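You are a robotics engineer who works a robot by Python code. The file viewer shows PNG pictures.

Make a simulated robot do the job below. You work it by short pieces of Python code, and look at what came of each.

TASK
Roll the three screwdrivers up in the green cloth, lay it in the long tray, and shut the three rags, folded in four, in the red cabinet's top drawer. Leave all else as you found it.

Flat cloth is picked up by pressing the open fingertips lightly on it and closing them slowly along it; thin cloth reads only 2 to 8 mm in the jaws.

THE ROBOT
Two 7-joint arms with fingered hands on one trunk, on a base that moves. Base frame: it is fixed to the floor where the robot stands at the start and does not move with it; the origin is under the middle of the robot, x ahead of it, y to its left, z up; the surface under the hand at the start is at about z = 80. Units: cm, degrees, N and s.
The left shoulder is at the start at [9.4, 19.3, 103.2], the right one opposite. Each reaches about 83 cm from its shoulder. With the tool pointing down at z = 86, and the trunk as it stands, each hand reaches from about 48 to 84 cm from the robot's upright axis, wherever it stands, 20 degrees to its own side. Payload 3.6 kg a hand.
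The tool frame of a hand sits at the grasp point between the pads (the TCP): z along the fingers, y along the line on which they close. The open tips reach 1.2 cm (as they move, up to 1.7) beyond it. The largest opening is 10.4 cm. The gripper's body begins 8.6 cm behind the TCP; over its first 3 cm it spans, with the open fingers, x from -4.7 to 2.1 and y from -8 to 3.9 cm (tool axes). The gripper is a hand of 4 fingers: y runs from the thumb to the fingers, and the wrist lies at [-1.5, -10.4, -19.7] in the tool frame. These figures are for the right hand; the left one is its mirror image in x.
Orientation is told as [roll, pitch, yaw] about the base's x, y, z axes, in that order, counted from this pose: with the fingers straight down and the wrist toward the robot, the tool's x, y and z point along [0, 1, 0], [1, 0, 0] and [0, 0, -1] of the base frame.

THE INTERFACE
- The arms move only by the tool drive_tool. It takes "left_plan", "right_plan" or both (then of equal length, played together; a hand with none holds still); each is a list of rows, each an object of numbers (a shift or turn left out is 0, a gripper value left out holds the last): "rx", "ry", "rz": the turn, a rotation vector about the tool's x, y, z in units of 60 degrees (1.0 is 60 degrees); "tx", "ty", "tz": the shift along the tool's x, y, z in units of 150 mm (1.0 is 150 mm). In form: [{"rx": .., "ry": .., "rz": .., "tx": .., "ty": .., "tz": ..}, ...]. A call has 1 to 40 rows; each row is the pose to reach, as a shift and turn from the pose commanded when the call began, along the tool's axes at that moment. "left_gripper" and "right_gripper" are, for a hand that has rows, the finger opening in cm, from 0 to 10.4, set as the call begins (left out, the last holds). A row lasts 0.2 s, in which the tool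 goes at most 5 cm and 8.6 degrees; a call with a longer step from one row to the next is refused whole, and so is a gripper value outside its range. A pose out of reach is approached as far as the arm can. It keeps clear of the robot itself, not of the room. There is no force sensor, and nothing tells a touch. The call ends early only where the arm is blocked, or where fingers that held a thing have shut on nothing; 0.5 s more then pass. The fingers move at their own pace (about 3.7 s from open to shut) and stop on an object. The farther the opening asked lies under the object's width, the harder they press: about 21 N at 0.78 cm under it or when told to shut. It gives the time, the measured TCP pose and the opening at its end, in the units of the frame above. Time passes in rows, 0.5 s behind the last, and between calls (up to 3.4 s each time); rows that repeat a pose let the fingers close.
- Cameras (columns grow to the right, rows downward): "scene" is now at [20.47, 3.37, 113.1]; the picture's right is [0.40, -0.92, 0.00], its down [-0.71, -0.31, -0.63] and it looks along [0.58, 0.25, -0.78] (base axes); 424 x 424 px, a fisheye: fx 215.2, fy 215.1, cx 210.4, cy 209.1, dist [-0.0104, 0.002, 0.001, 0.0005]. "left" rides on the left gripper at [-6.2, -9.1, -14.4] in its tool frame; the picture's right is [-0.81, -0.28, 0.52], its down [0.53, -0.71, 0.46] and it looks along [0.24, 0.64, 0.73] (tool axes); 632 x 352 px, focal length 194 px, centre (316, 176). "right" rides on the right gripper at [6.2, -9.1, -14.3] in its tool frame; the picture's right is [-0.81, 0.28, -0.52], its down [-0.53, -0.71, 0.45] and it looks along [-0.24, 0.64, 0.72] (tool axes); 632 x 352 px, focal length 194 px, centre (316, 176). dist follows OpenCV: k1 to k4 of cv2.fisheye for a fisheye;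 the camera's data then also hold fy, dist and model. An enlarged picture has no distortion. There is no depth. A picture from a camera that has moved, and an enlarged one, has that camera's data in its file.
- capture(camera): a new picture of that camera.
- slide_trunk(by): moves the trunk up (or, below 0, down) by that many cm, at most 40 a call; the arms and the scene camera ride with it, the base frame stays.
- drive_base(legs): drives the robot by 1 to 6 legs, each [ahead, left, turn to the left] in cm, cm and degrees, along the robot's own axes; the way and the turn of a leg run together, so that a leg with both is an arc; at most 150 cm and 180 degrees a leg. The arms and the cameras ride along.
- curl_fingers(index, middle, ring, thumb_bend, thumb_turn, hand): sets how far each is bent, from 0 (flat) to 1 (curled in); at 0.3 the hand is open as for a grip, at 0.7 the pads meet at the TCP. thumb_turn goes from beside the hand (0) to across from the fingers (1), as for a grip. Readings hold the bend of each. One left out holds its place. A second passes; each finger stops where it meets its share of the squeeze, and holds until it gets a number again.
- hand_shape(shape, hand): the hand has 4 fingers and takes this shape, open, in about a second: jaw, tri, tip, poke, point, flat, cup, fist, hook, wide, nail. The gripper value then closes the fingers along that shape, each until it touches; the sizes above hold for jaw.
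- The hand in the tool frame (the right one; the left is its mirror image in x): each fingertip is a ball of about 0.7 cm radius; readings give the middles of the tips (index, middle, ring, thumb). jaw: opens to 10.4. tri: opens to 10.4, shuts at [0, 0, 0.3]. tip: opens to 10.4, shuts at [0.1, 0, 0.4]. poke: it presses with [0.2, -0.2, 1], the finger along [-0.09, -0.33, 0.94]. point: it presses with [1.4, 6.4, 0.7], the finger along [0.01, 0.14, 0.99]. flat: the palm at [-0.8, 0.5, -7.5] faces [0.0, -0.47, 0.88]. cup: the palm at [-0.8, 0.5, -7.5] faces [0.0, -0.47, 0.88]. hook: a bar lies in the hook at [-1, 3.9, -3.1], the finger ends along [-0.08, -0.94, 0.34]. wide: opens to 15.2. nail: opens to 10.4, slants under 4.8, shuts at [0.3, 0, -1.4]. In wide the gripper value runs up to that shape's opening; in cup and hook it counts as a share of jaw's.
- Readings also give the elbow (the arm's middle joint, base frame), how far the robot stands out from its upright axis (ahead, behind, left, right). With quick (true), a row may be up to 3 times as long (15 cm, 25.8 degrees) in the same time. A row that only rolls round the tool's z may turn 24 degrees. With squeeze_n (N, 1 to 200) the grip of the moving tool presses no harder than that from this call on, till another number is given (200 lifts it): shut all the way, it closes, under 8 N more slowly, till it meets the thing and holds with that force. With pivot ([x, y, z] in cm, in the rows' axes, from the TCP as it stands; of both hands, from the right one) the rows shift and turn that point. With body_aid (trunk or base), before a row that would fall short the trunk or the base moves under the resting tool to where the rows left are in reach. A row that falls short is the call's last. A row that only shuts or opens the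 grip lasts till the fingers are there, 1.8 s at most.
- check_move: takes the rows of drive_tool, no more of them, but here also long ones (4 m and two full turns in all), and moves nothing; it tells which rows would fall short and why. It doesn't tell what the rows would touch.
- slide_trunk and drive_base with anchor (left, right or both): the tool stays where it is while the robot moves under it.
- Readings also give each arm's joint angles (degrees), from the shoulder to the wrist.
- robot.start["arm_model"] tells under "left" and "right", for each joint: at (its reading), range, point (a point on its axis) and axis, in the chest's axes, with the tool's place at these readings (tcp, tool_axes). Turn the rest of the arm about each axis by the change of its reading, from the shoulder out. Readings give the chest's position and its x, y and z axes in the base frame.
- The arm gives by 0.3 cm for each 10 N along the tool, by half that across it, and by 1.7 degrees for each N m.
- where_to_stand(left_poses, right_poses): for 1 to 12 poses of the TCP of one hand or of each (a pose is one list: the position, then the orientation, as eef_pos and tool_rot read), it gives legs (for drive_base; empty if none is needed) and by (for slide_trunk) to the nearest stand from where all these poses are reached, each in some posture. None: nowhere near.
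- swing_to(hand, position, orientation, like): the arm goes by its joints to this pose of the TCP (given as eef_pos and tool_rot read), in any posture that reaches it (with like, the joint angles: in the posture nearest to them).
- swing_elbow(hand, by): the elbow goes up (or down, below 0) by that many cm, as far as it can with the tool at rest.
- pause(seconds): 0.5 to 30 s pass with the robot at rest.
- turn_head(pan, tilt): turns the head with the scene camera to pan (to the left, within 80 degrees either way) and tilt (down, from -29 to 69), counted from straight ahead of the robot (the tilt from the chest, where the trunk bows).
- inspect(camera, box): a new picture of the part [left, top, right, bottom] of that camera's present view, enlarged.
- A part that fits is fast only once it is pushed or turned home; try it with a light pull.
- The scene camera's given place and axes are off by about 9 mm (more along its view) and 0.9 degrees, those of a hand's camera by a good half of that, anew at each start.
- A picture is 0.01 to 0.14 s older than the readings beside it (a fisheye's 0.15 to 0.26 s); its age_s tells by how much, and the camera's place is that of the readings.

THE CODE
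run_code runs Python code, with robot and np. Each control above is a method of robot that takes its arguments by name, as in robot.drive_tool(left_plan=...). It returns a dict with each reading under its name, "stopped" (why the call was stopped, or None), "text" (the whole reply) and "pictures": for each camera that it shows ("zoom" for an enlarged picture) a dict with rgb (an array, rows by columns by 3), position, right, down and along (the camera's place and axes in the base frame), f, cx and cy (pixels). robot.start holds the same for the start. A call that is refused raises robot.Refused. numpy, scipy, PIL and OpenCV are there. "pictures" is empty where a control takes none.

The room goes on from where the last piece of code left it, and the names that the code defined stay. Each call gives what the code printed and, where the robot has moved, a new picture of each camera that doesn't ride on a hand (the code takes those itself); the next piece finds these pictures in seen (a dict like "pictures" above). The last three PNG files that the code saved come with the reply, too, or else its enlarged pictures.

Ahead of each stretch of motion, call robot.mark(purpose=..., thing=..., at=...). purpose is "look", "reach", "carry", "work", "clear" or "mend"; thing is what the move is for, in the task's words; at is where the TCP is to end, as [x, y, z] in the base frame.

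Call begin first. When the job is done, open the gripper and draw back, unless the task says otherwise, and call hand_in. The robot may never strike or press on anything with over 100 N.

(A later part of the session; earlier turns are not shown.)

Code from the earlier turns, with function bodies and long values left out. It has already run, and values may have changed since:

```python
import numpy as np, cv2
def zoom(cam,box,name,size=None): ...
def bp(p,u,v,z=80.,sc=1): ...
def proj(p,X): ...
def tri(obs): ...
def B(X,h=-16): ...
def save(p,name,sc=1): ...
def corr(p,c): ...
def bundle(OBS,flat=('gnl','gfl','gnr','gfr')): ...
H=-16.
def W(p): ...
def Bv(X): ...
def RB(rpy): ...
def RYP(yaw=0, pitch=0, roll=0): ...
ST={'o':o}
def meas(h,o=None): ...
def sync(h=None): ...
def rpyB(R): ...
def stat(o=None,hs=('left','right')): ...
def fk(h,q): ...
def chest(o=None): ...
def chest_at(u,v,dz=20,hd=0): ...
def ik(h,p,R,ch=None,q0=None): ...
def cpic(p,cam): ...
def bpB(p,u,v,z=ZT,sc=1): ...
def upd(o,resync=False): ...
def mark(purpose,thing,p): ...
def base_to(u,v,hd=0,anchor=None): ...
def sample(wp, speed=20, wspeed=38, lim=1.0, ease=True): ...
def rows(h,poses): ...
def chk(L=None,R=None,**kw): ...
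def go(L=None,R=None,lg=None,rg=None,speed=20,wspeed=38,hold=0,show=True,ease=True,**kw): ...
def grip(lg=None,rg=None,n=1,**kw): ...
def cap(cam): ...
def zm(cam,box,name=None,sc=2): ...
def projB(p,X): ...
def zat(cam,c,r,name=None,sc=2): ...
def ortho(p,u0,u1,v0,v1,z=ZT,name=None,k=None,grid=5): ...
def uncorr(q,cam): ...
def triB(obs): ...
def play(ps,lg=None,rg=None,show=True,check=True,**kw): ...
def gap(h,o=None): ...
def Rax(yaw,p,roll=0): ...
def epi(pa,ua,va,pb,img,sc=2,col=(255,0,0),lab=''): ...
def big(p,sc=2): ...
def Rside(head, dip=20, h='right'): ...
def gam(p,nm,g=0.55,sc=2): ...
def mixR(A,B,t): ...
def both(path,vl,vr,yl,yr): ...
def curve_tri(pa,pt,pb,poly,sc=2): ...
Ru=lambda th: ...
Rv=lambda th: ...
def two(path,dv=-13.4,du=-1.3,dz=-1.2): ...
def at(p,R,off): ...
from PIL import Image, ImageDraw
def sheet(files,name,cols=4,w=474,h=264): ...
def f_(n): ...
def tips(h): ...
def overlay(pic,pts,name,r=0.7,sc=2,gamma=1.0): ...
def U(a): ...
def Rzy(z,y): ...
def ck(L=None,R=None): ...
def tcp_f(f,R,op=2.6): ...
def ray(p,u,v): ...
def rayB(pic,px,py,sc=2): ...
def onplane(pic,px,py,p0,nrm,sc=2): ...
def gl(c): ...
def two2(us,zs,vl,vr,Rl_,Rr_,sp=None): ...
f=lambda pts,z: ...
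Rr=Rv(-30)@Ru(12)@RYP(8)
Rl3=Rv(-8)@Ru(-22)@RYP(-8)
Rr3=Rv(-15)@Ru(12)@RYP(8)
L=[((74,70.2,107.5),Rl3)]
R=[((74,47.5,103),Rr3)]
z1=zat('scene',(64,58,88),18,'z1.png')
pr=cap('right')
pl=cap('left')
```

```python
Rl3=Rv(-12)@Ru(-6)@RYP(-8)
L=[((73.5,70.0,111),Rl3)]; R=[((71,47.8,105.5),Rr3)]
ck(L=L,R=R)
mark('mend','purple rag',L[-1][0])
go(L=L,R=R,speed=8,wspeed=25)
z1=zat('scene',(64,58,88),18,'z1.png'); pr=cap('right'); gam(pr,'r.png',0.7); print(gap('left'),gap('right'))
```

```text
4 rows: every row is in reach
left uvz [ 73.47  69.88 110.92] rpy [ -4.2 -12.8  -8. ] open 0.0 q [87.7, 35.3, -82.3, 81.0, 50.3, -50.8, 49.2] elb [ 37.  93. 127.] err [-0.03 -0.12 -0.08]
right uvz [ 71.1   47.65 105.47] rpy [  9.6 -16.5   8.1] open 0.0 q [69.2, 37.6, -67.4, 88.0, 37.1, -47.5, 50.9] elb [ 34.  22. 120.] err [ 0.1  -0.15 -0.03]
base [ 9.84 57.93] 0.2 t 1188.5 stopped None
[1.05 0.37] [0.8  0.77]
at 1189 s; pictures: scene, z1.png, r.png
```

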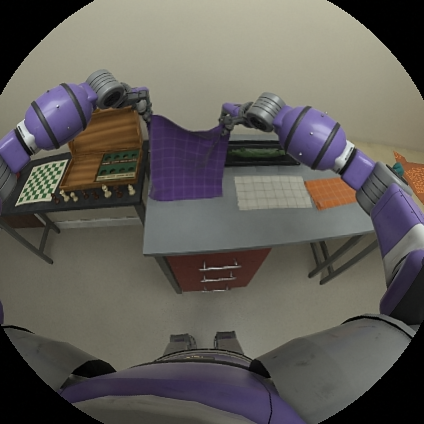

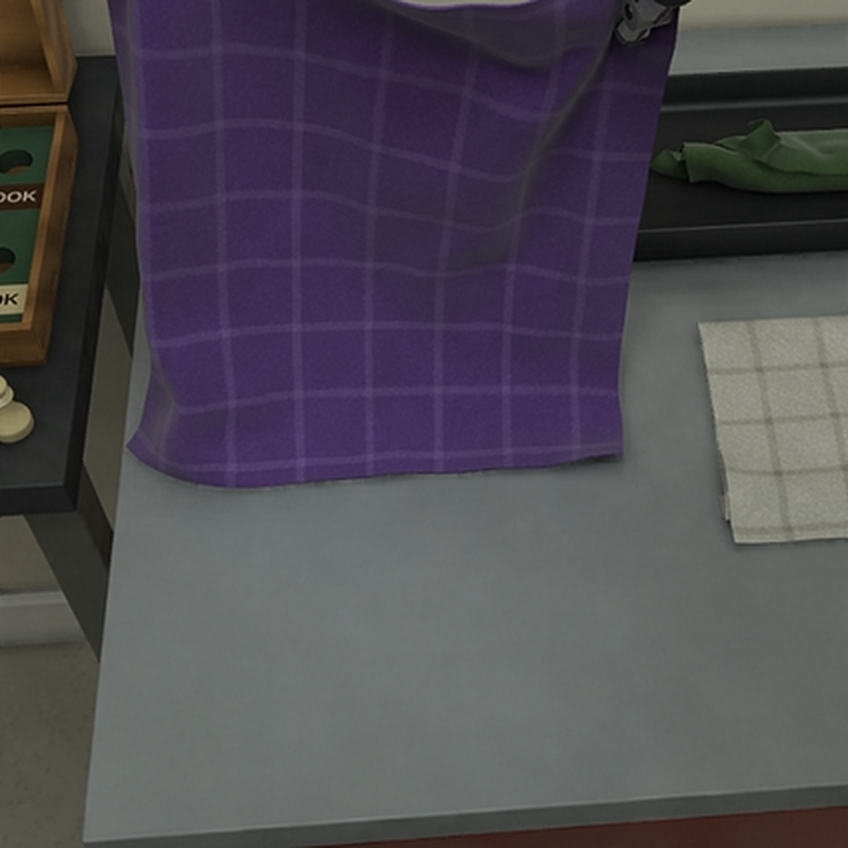

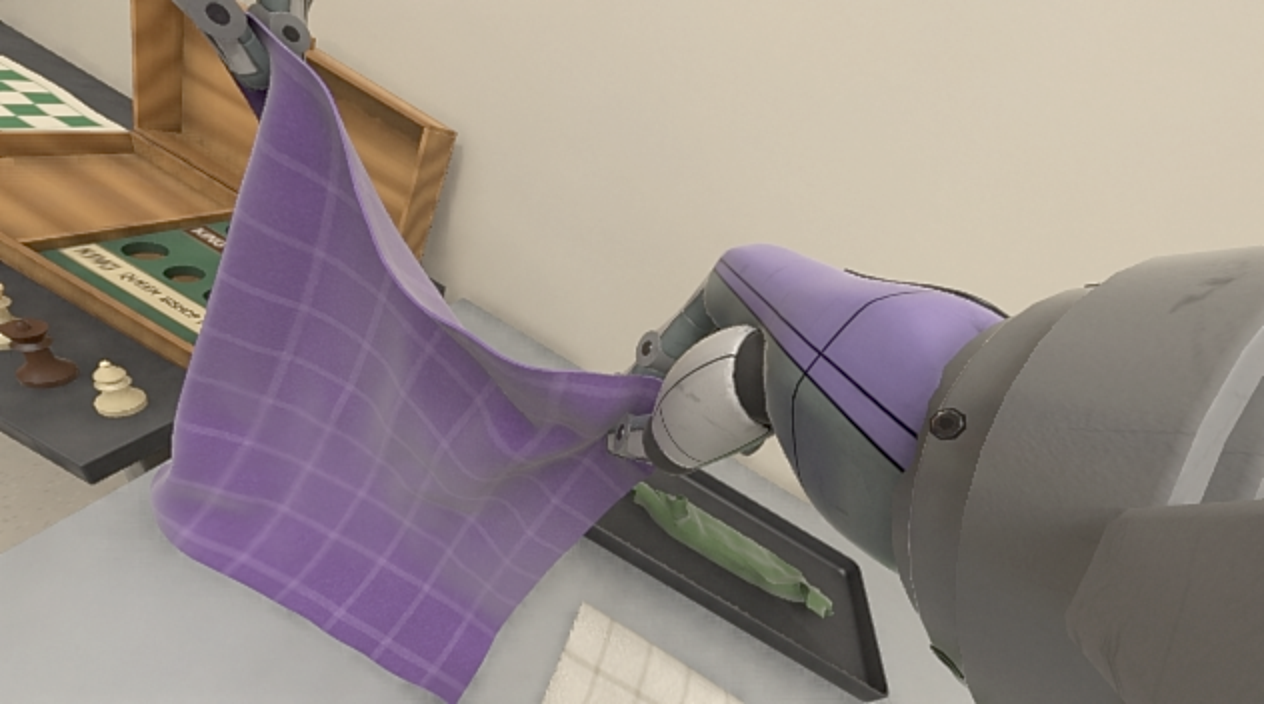

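```python
ortho(z1,55,85,40,80,name='o.png')
Rl4=Rv(-28)@Ru(-10)@RYP(-8)
L=[((77.5,71,106),mixR(Rl3,Rl4,.5)),((80,71.5,99.8),Rl4)]; R=[((76,48.4,102),mixR(Rr3,Rr,.5)),((80,48.8,96.9),Rr)]
ck(L=L,R=R)
```

```text
5 rows: every row is in reach
at 1189 s; pictures: scene, o.png
```

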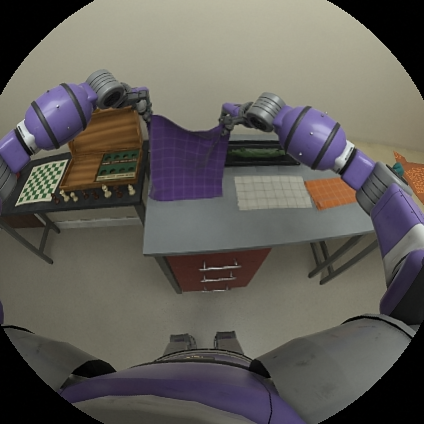

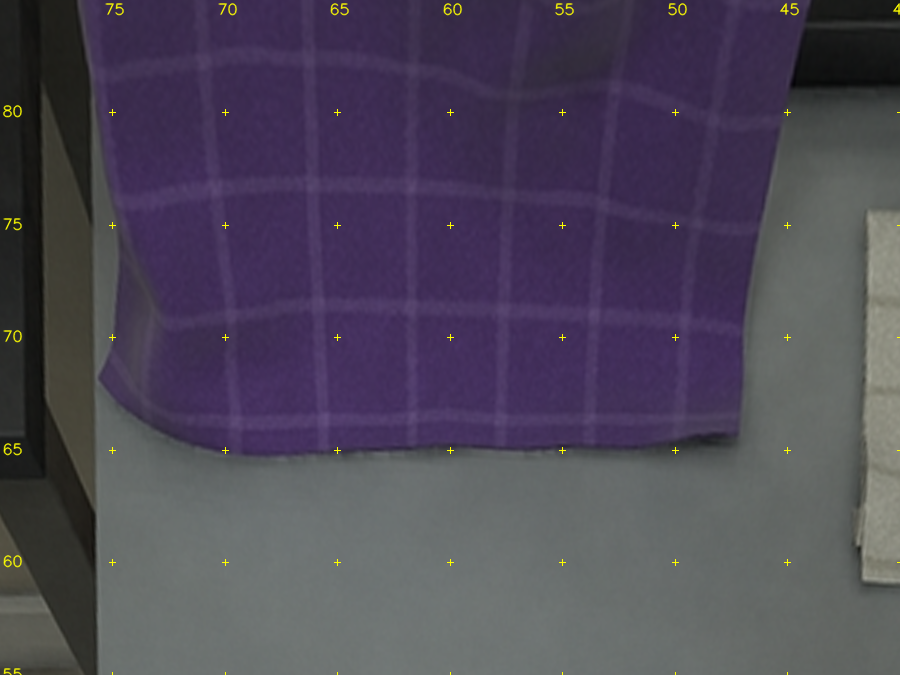

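```python
L=[((77.5,70.6,106),mixR(Rl3,Rl4,.5)),((80,71.0,99.8),Rl4)]; R=[((76,48.0,102),mixR(Rr3,Rr,.5)),((80,48.2,96.9),Rr)]
mark('work','purple rag',R[-1][0])
go(L=L,R=R,speed=8,wspeed=25)
z1=zat('scene',(70,60,86),18,'z1.png'); ortho(z1,55,85,40,80,name='o.png'); print(gap('left'),gap('right'))
```

```text
left uvz [80.01 70.97 99.75] rpy [ -5.6 -29.1  -9.1] open 0.0 q [69.3, 26.4, -75.0, 57.3, 19.6, -19.2, 58.6] elb [ 36.  89. 118.] err [ 0.01 -0.03 -0.05]
right uvz [80.08 48.09 96.87] rpy [  7.4 -31.2   9.3] open 0.0 q [61.1, 19.9, -61.4, 51.4, 14.0, -15.4, 50.8] elb [ 36.  31. 115.] err [ 0.08 -0.11 -0.03]
base [ 9.84 57.93] 0.2 t 1191.8 stopped None
[1.02 0.37] [0.67 0.77]
at 1192 s; pictures: scene, z1.png, o.png
```

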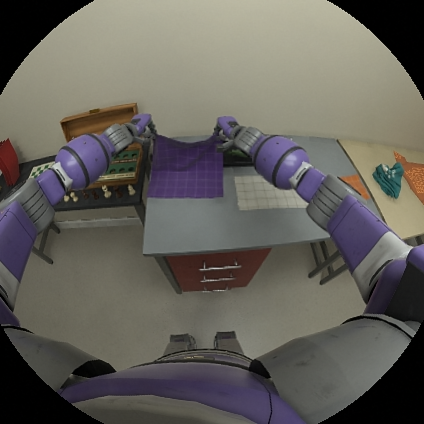

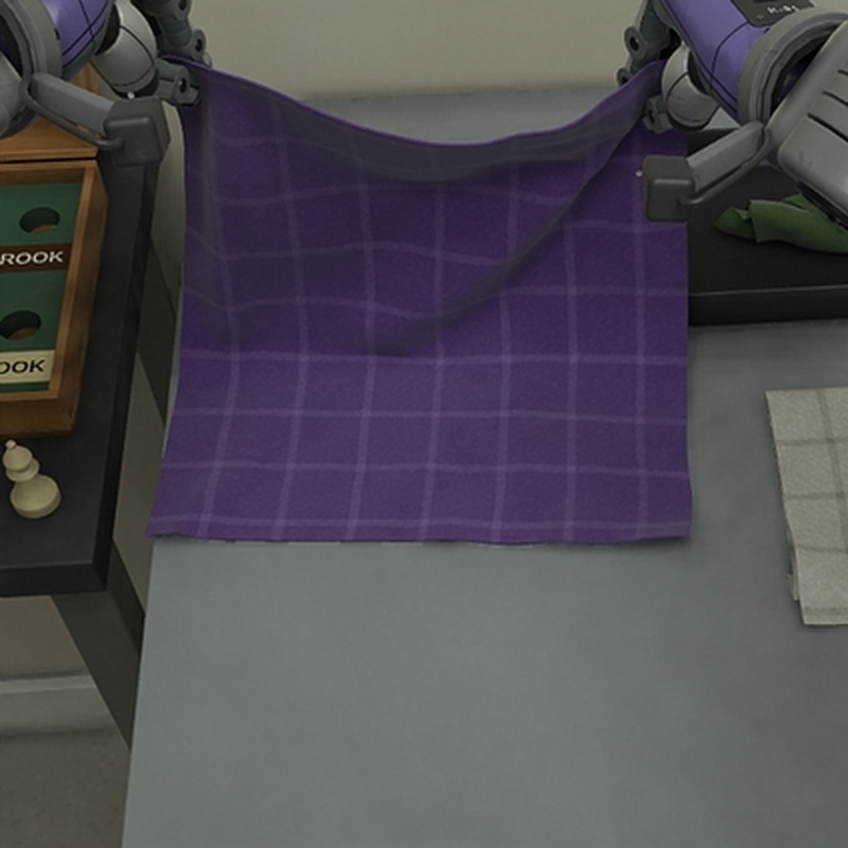

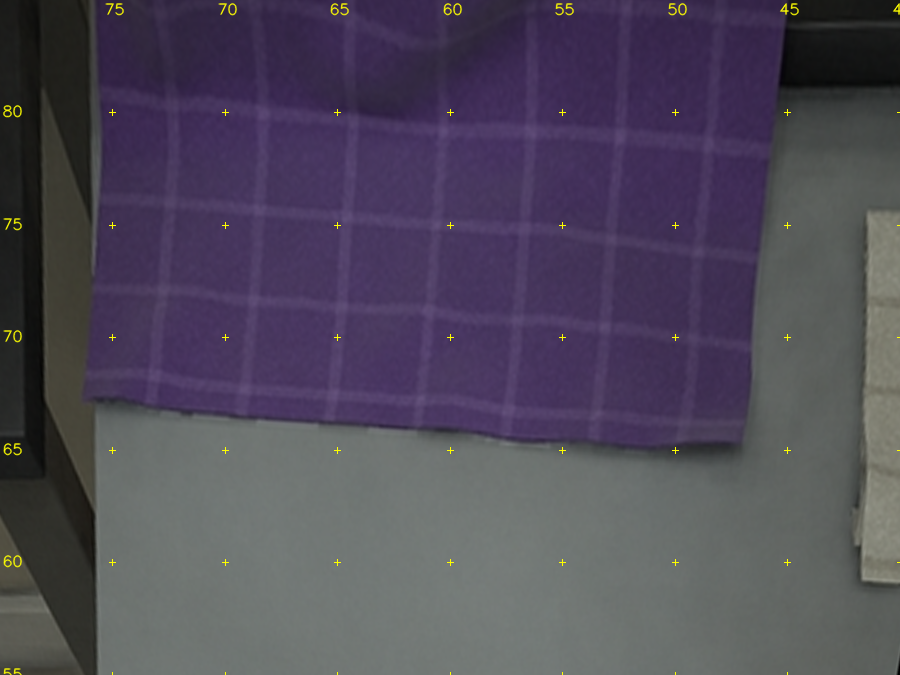

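```python
print('bishop top',triB([(z1,13,441,2),(pr,107,361,2)]),'base',triB([(z1,36,500,2),(pr,120,403,2)]))
print('table corner',triB([(z1,100,557,2),(pr,88,468,2)]))
Rl2=Rv(-44)@Ru(-10)@RYP(-10); Rr2=Rv(-44)@Ru(12)@RYP(4)
FR,FL=81.7,83.4
revR=[(-0.8,13.6),(-4,11.2),(-7.6,8.3),(-9.9,5.4),(-10.3,2.9)]; revL=[(-1.5,16.2),(-5,13.4),(-9.2,9.8),(-12.0,6.2),(-12.6,2.9)]
vLs=[71.6,72,72.3,72.5,72.6]; vRs=[48.4,48.6,48.8,49,49.1]
L2=[((FL+a,v,80.1+b),mixR(Rl4,Rl2,min(1,(i+1)/3))) for i,((a,b),v) in enumerate(zip(revL,vLs))]; R2=[((FR+a,v,80.1+b),mixR(Rr,Rr2,min(1,(i+1)/3))) for i,((a,b),v) in enumerate(zip(revR,vRs))]
for a,b in zip(L2,R2): print(np.round(a[0],1),np.round(b[0],1),np.linalg.norm(np.subtract(a[0],b[0])).round(1))
ck(L=L2,R=R2)
pf=np.array(L2[-1][0])
for q in ([4.7,3.9,-8.6],[4.7,-2,-8.6],[4.7,-8,-11.6],[0,-8,-11.6],[6,-10.4,-19.7],[1.5,-15,-19.7]): print(q,(pf+Rl2@np.array(q)).round(1))
```

```text
bishop top (array([69.95, 82.07, 84.94]), [0.0, 0.0]) base (array([69.77, 82.24, 80.26]), [0.06, 0.06])
table corner (array([65.68, 78.31, 80.08]), [0.17, 0.17])
[81.9 71.6 96.3] [80.9 48.4 93.7] 23.4
[78.4 72.  93.5] [77.7 48.6 91.3] 23.5
[74.2 72.3 89.9] [74.1 48.8 88.4] 23.5
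[71.4 72.5 86.3] [71.8 49.  85.5] 23.5
[70.8 72.6 83. ] [71.4 49.1 83. ] 23.5
7 rows: every row is in reach
[4.7, 3.9, -8.6] [68.7 78.  91.8]
[4.7, -2, -8.6] [64.7 79.  87.7]
[4.7, -8, -11.6] [58.5 80.5 85.6]
[0, -8, -11.6] [57.4 76.  85.6]
[6, -10.4, -19.7] [51.6 83.6 89.6]
[1.5, -15, -19.7] [47.4 80.  86.4]
at 1192 s; pictures: scene
```

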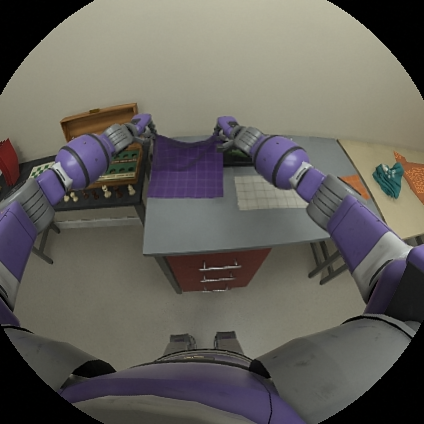

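```python
mark('work','purple rag',R2[3][0])
go(L=L2[:4],R=R2[:4],speed=9,wspeed=25)
z1=zat('scene',(72,60,84),18,'z1.png'); pl=cap('left'); pr=cap('right'); gam(pr,'r.png',0.7); gam(pl,'l.png',0.7); print(gap('left'),gap('right'))
```

```text
left uvz [71.38 72.49 86.26] rpy [ -0.4 -44.7 -13.8] open 0.0 q [28.8, 10.1, -17.2, 54.4, -22.3, 10.2, 37.3] elb [ 24.  82. 104.] err [-0.02 -0.01 -0.04]
right uvz [71.89 48.88 85.54] rpy [  8.  -44.7   5.5] open 0.0 q [29.4, -0.1, -8.9, 49.7, -21.2, 10.9, 29.4] elb [ 25.  39. 104.] err [ 0.09 -0.12  0.04]
base [ 9.84 57.93] 0.2 t 1194.8 stopped None
[1.02 0.37] [0.71 0.77]
at 1195 s; pictures: scene, z1.png, r.png, l.png
```

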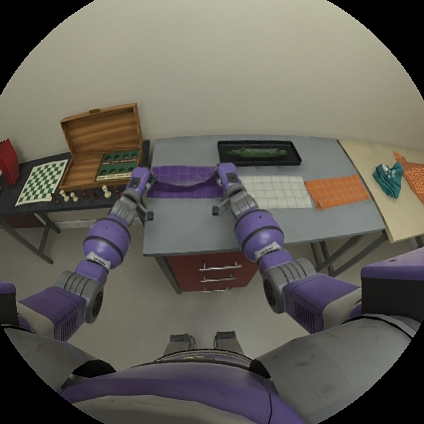

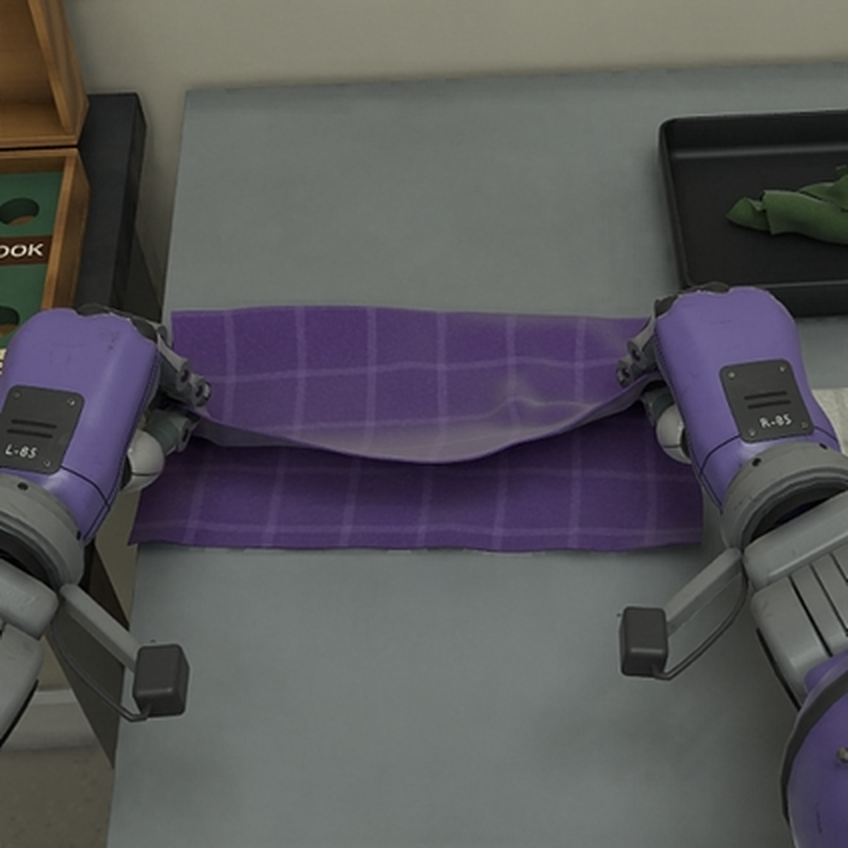

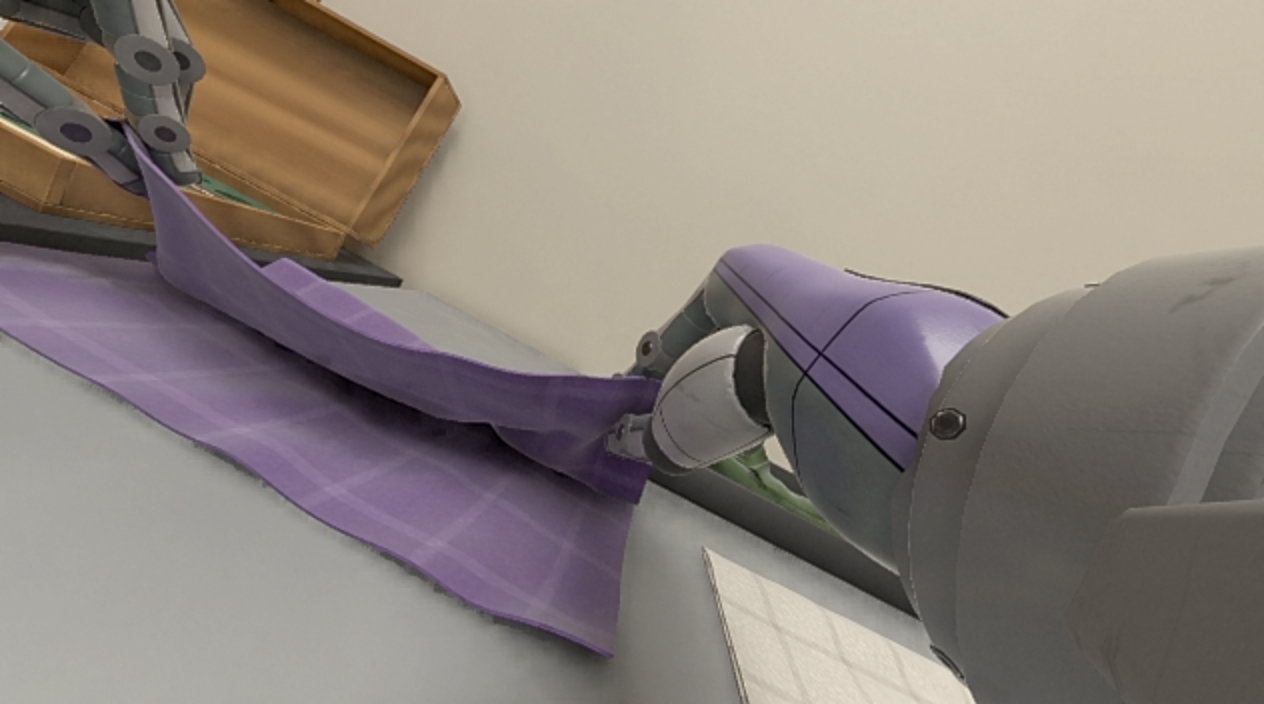

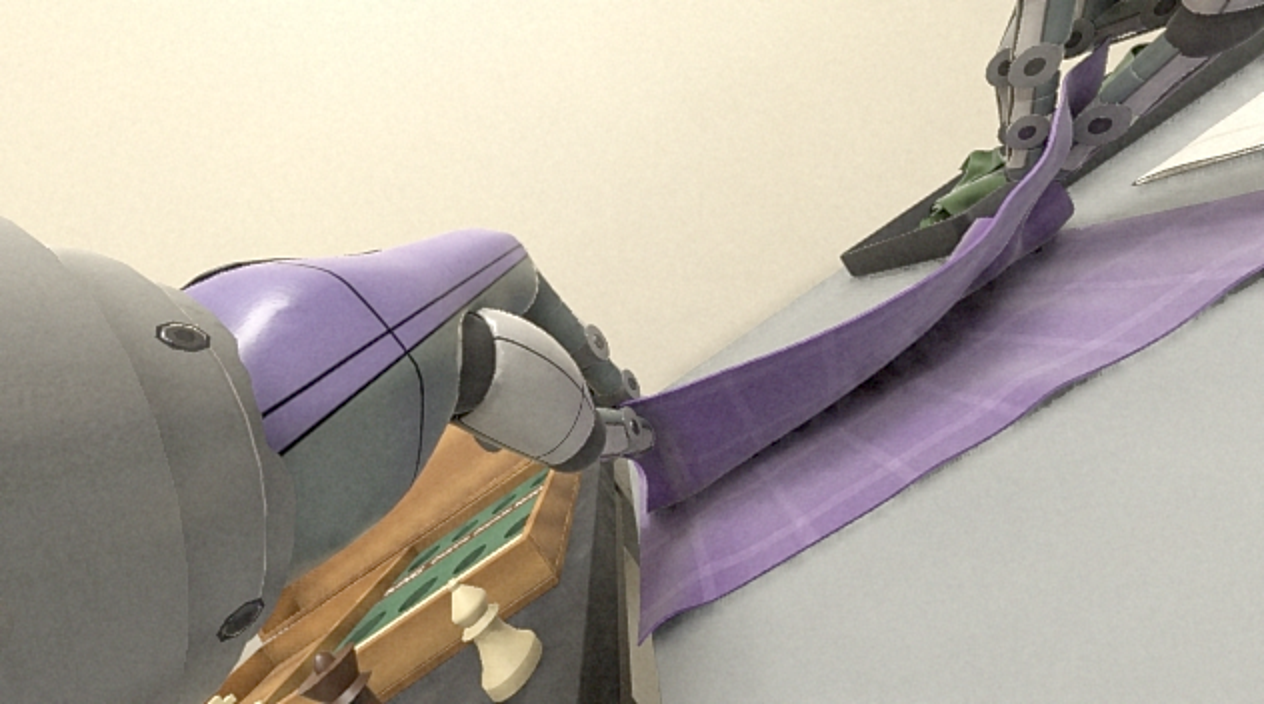

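```python
z1=zat('scene',(74,60,81),17,'z1.png'); im=ortho(z1,60,90,42,80,z=80.7); gam(im,'o.png',0.6) if False else Image.fromarray((255*(im/255.)**0.6).astype(np.uint8)).save('o.png')
```

```text
at 1195 s; pictures: z1.png, o.png
```

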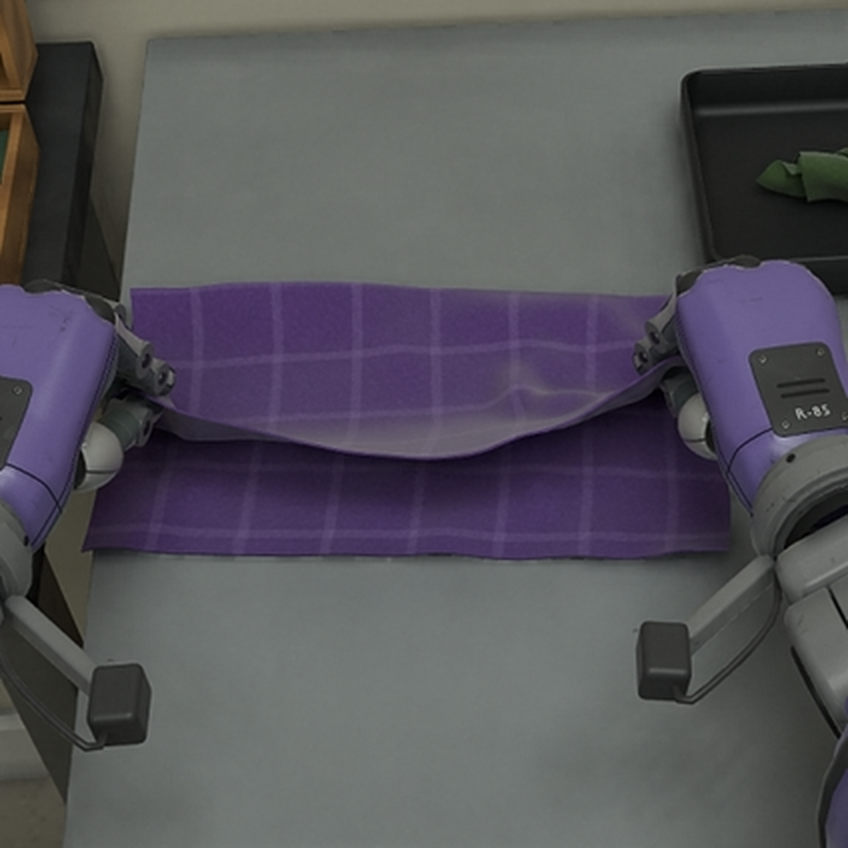

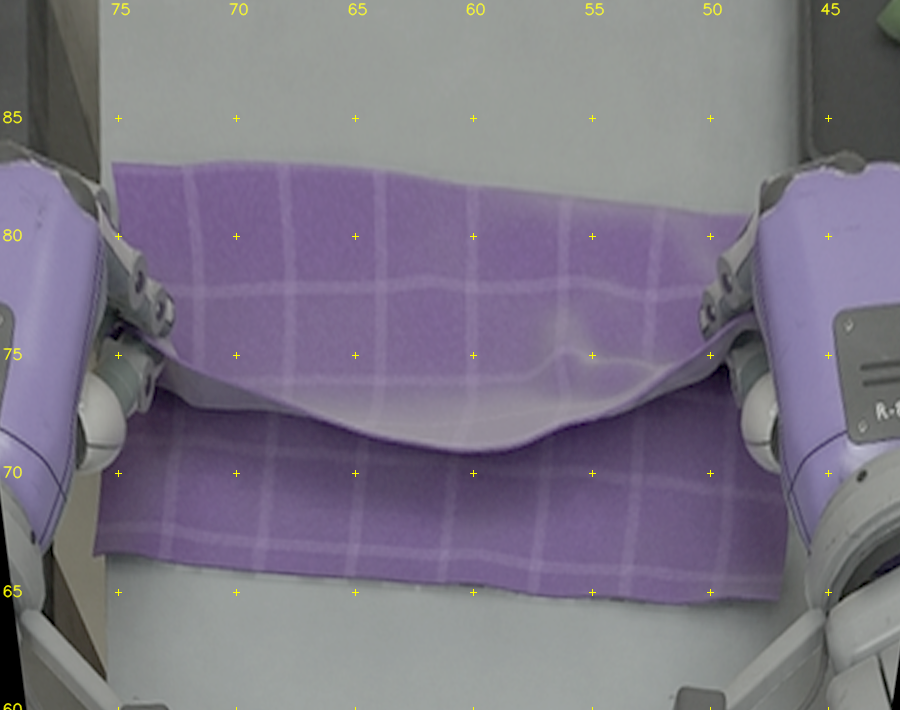

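```python
L=[((69.2,72.6,83.0),Rl2)]; R=[((70.3,49.1,83.0),Rr2)]
mark('work','purple rag',R[0][0])
go(L=L,R=R,speed=6)
mark('clear','purple rag',(61,46,88))
grip(lg=1.6,rg=1.6,n=1)
L=[((65.5,73.3,83.6),Rl2),((61,73.5,86),Rl2)]; R=[((66,47.5,83.6),Rr2),((61,46,86),Rr2)]
go(L=L,R=R,speed=9)
z1=zat('scene',(74,60,81),17,'z1.png'); im=ortho(z1,58,90,42,80,z=80.5); Image.fromarray((255*(im/255.)**0.6).astype(np.uint8)).save('o.png')
```

```text
left uvz [69.17 72.63 82.95] rpy [ -0.4 -44.7 -13.8] open 0.0 q [26.2, 7.5, -12.7, 50.1, -22.8, 16.3, 32.7] elb [ 23.  81. 103.] err [-0.03  0.03 -0.05]
right uvz [70.39 49.   82.97] rpy [  8.1 -44.6   5.5] open 0.0 q [28.6, -1.8, -5.6, 45.0, -21.4, 16.2, 26.0] elb [ 25.  40. 103.] err [ 0.09 -0.1  -0.03]
base [ 9.84 57.93] 0.2 t 1196.4 stopped None
left uvz [69.17 72.62 82.96] rpy [ -0.4 -44.7 -13.8] open 1.77 q [26.3, 7.6, -12.7, 50.1, -22.7, 16.3, 32.7] elb [ 23.  81. 103.] err [-0.03  0.02 -0.04]
right uvz [70.39 48.99 82.99] rpy [  8.  -44.7   5.6] open 1.57 q [28.6, -1.8, -5.7, 45.0, -21.4, 16.2, 26.1] elb [ 25.  40. 103.] err [ 0.09 -0.11 -0.01]
base [ 9.84 57.93] 0.2 t 1197.7 stopped None
left uvz [61.   73.49 85.96] rpy [ -0.4 -44.7 -13.8] open 1.77 q [7.6, 15.7, -14.9, 81.5, -20.7, 3.9, 36.3] elb [ 13.  85. 101.] err [-0.   -0.01 -0.04]
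right uvz [61.08 45.91 86.01] rpy [  8.1 -44.6   5.5] open 1.54 q [6.6, 8.6, -12.0, 81.9, -18.6, 2.3, 32.7] elb [ 13.  35. 100.] err [ 0.08 -0.09  0.01]
base [ 9.84 57.93] 0.2 t 1199.7 stopped None
at 1200 s; pictures: scene, z1.png, o.png
```

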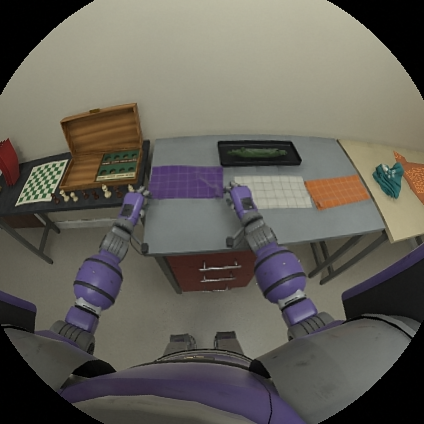

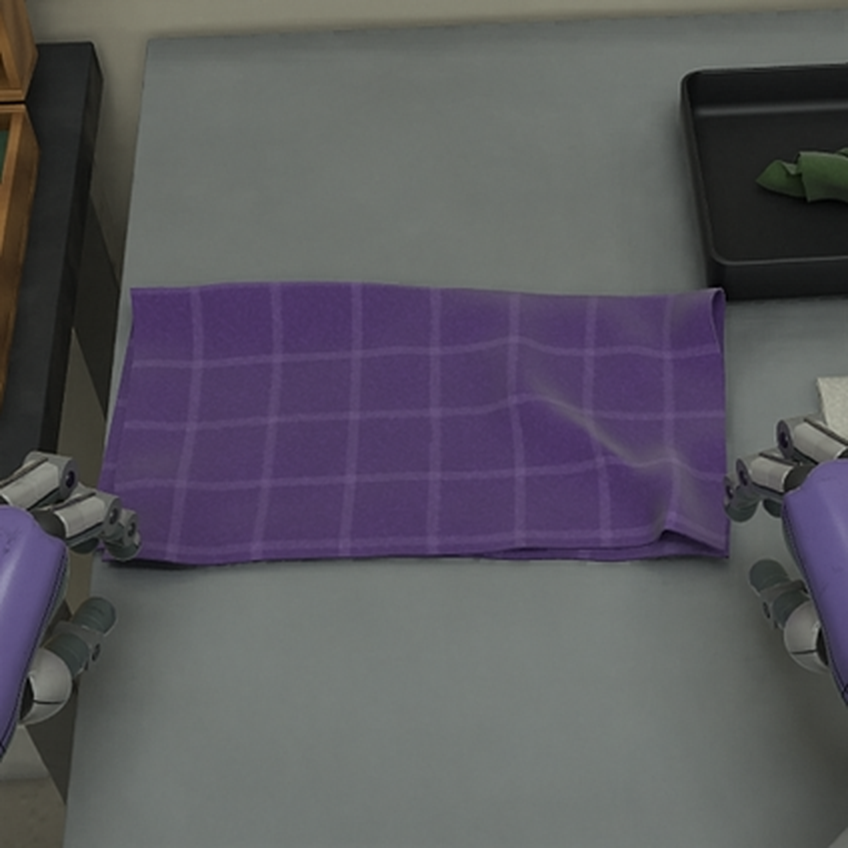

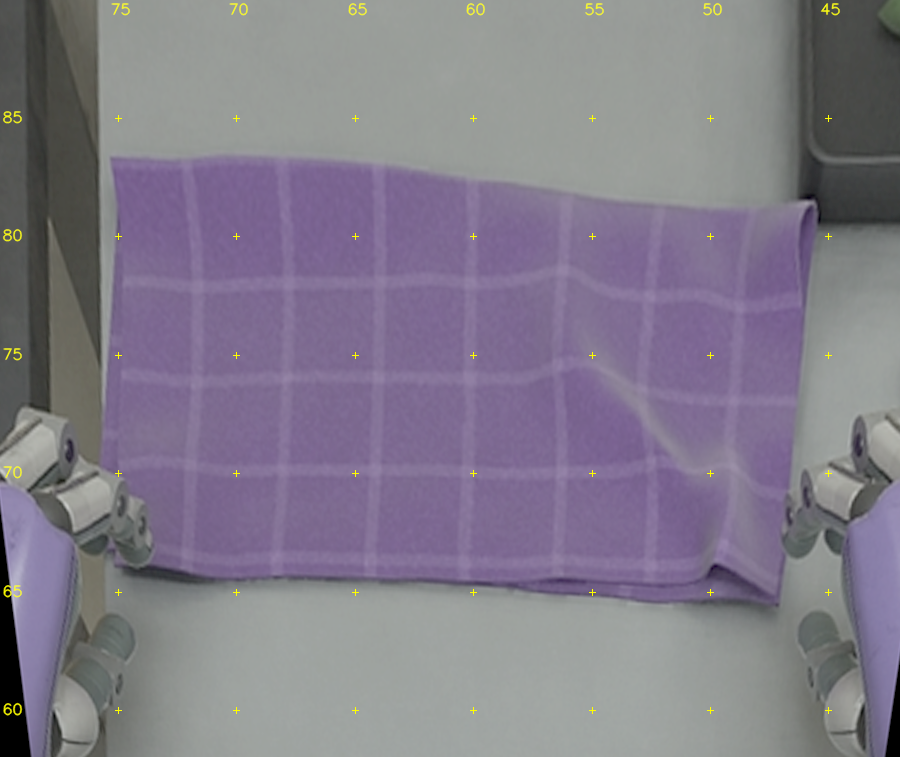

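```python
o=ST['o']
for k,v in o.items():
    if k not in('pictures','text'): print(k, v if not isinstance(v,(list,tuple)) else np.round(v,2).tolist() if not isinstance(v[0],(str,dict)) else v)
zd=zat('scene',(46,49,62),22,'zd.png')
print(zd['position'])
```

```text
stopped None
clock 1199.7
left_eef_pos [78.89, 53.83, 85.96]
left_tool_rot [-0.4, -44.7, -29.8]
left_opening 1.77
left_shape tri
left_bend [0.64, 0.64, 0.95, 0.63, 1.0]
left_fingertips [[-0.77, 1.55, 0.35], [0.91, 1.52, 0.47], [2.49, -0.72, -5.58], [-0.03, -1.58, 0.33]]
left_joint angles [7.6, 15.7, -14.9, 81.5, -20.7, 3.9, 36.3]
left_elbow [36.4, 78.1, 101.1]
right_eef_pos [71.37, 27.29, 86.01]
right_tool_rot [8.1, -44.6, -10.5]
right_opening 1.54
right_shape tri
right_bend [0.63, 0.64, 0.95, 0.64, 1.0]
right_fingertips [[0.97, 1.51, 0.39], [-0.9, 1.49, 0.32], [-2.58, -0.72, -5.59], [-0.08, -1.56, 0.33]]
right_joint angles [6.6, 8.6, -12.0, 81.9, -18.6, 2.3, 32.7]
right_elbow [22.2, 29.8, 100.3]
left joints allow a turn about the tool's z of [280.0, -20.0]
right joints allow a turn about the tool's z of [10.0, -290.0]
trunk travel left (down, up) [-53.6, 0.0]
robot x, y, heading [25.43, 52.97, -15.8]
stands out [54.0, 26.0, 34.0, 30.0]
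chest position [24.07, 53.5, 131.52]
chest axes [[0.96, -0.27, -0.12], [0.27, 0.96, 0.0], [0.11, -0.03, 0.99]]
head pan, tilt [-4.9, 54.9]
[ 31.88  49.32 143.27]
at 1200 s; pictures: zd.png
```

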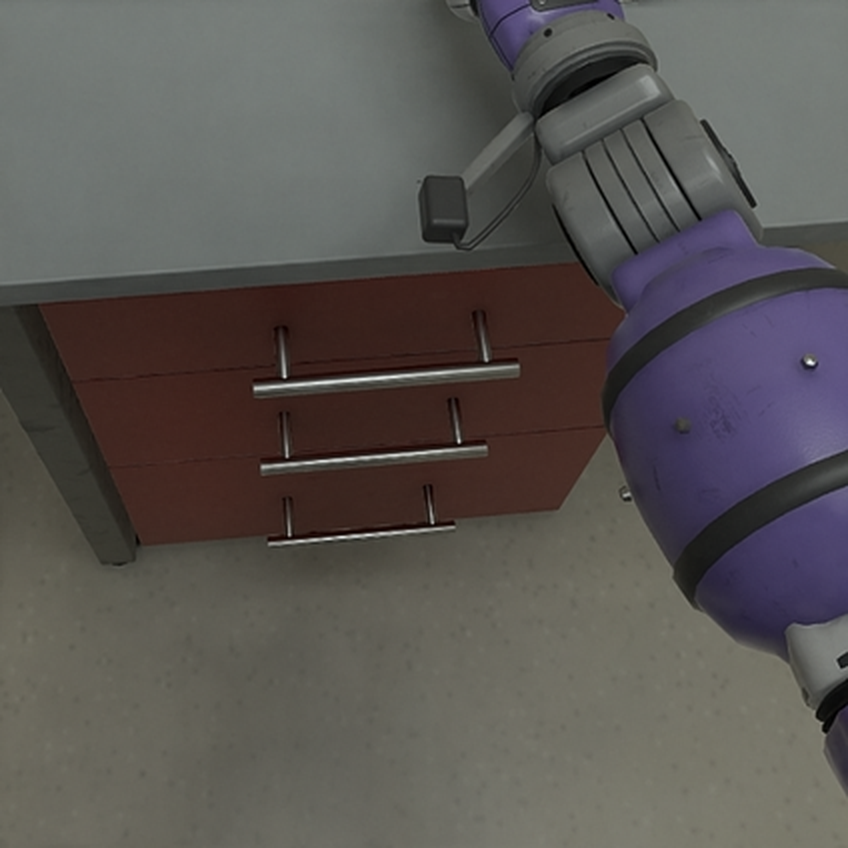

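```python
zdA=zd
Rp=RYP(-94)
L=[((66,68,92),mixR(Rl2,Rp,.45)),((74.3,60.9,88),Rp),((74.3,60.9,81.1),Rp),((72,60.9,100),Rp)]
ck(L=L)
```

```text
31 rows: left hand would fall short: row 15, 16, 17, 18, 19, 20, 21, 22, 23, 24, 25, 26, 27, 28, 29, 30, 31 (row 15: the arm is stretched; short by 0.9 cm and 3.0 degrees; the last pose is in reach with the trunk moved by -10.0 cm; with body_aid the robot looks for a place from which the rows are in reach)
at 1200 s; pictures: scene
```

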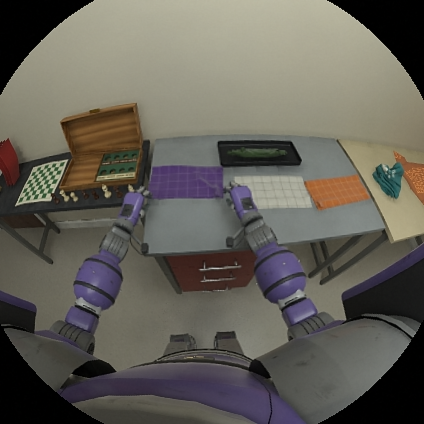

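```python
mark('reach','purple rag',(74.3,60.9,81))
upd(robot.slide_trunk(by=-15,anchor='both'),True)
o=ST['o']; print(Bv(o['chest position']).round(1),o['chest axes'],o['stands out'],o['trunk travel left (down, up)'])
ck(L=L)
print(robot.where_to_stand(left_poses=[list(W((74.3,60.9,81)))+[0,0,-94+H]])['text'])
zdB=zat('scene',(46,49,62),22,'zd.png')
```

```text
[ 15.7  58.1 116.3] [[0.8394, -0.2366, -0.4893], [0.2713, 0.9625, 0.0], [0.4709, -0.1327, 0.8721]] [54.0, 26.0, 44.0, 37.0] [-38.6, 15.0]
31 rows: left hand would fall short: row 22, 23, 24, 25 (row 22: the arm is stretched; short by 3.2 cm and 0.0 degrees; another posture of the arm reaches the last pose; with body_aid the robot looks for a place from which the rows are in reach)
legs: [[7.5, 0.0, 0.0]]
by: -20.0
at 1202 s; pictures: scene, zd.png
```

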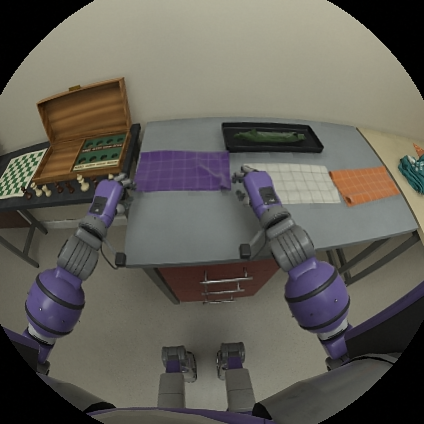

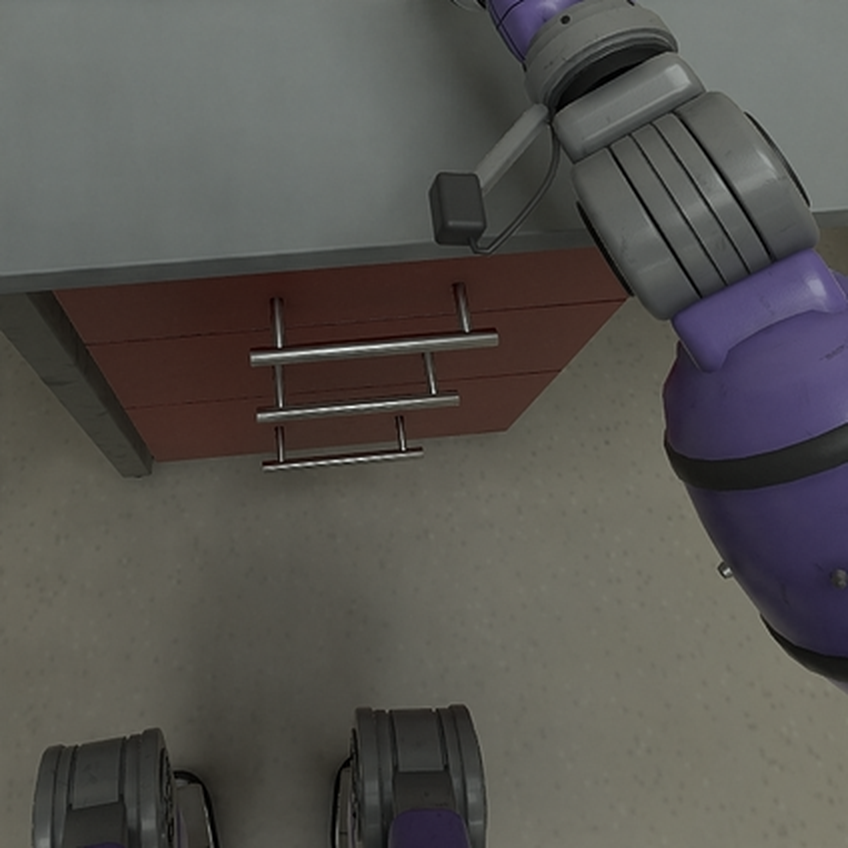

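```python
for z in (10,20,30,40,50): print(z,bpB(zdB,420,708,z,2).round(1))
for n,a,b in (('barL',(254,389),(251,358)),('barR',(519,369),(497,337)),('postL',(281,329),(276,301)),('postR',(478,314),(459,287))):
    X,e=triB([(zdA,*a,2),(zdB,*b,2)]); print(n,X.round(1),e)
print(Bv(zdA['position']),Bv(zdB['position']))
```

```text
10 [23.1 43.2 10. ]
20 [23.4 44.3 20. ]
30 [23.7 45.4 30. ]
40 [24.  46.6 40. ]
50 [24.3 47.7 50. ]
barL [44.2 57.4 61.4] [0.0, 0.0]
barR [44.7 40.5 60.1] [0.01, 0.01]
postL [47.5 55.5 62.4] [0.0, 0.0]
postR [47.5 43.1 62.7] [0.01, 0.01]
[ 17.05  56.2  143.27] [ 26.81  56.24 126.79]
at 1202 s; pictures: none, as the robot has not moved
```

```python
mark('reach','purple rag',(74.3,60.9,81))
base_to(15.5,56,anchor='both')
upd(robot.hand_shape(shape='jaw',hand='left'),True)
print(ST['o']['left_fingertips'],ST['o']['left_opening'])
ck(L=L)
```

```text
[[-0.58, 5.82, 0.3], [1.13, 5.56, 0.45], [2.71, 5.25, 0.19], [0.06, -5.82, 0.16]] 9.69
31 rows: every row is in reach
at 1205 s; pictures: scene
```

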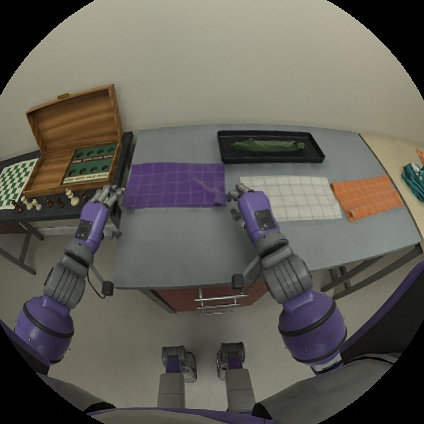

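```python
mark('reach','purple rag',(74.3,60.9,84))
go(L=[((67,68,91),mixR(Rl2,Rp,.45)),((74.3,60.9,87),Rp),((74.3,60.9,84),Rp)],lg=5.0,speed=16)
print(ST['o']['left_fingertips'],ST['o']['left_opening']); print(tips('left').round(2))
z1=zat('scene',(74,60,81),17,'z1.png')
```

```text
left uvz [74.32 60.85 84.03] rpy [ -0.1   0.1 -94. ] open 4.99 q [98.7, 22.8, -72.1, 59.5, 102.3, -71.2, -66.2] elb [ 51.  85. 106.] err [ 0.02 -0.05  0.03]
base [15.76 56.25] 0.3 t 1208.6 stopped None
[[-0.61, 3.18, 0.43], [1.09, 3.15, 0.32], [2.79, 3.32, 0.04], [-0.06, -3.32, 0.32]] 4.99
[[73.48 57.72 83.6 ]
 [75.18 57.63 83.7 ]
 [76.87 57.35 83.98]
 [74.49 64.17 83.72]]
at 1209 s; pictures: scene, z1.png
```

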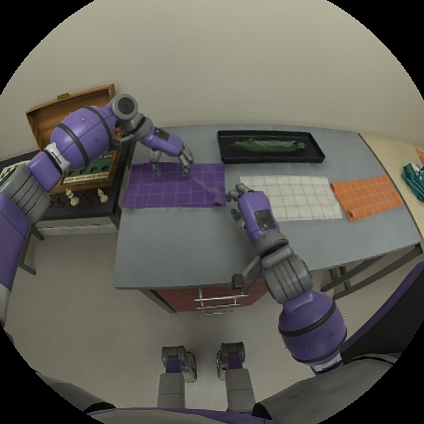

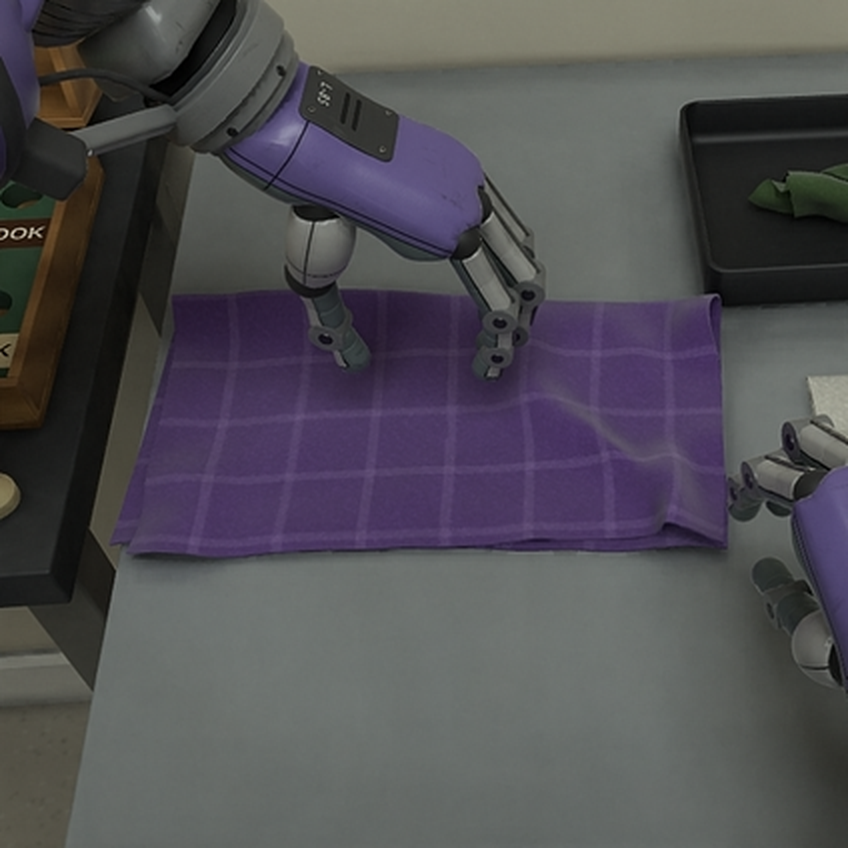

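```python
mark('reach','purple rag',(74.3,60.9,81.1))
go(L=[((74.3,61.0,81.1),Rp)],speed=6)
print(tips('left').round(2))
grip(lg=0,n=2,squeeze_n=22)
print(ST['o']['left_fingertips'],ST['o']['left_opening'])
z1=zat('scene',(74,60,81),17,'z1.png'); z2=zat('scene',(71,61,82),7,'z2.png'); pr=cap('right'); gam(pr,'r.png',0.7)
```

```text
left uvz [74.33 60.96 81.35] rpy [  0.1   0.  -93.9] open 5.02 q [96.2, 21.6, -71.8, 56.6, 101.5, -69.7, -69.2] elb [ 51.  84. 104.] err [ 0.03 -0.04  0.25]
base [15.76 56.25] 0.3 t 1209.6 stopped None
[[73.5  57.83 80.92]
 [75.2  57.74 81.03]
 [76.88 57.46 81.31]
 [74.49 64.28 81.03]]
left uvz [74.35 60.91 81.41] rpy [  0.2   0.  -93.9] open 0.0 q [96.3, 21.6, -71.8, 56.7, 101.4, -69.6, -69.1] elb [ 51.  84. 104.] err [ 0.05 -0.09  0.31]
base [15.76 56.25] 0.3 t 1212.4 stopped None
[[-0.77, 0.28, 0.4], [1.01, 0.37, 0.54], [2.75, 0.04, 0.09], [0.02, -1.01, 0.42]] 0.0
at 1212 s; pictures: scene, z1.png, z2.png, r.png
```

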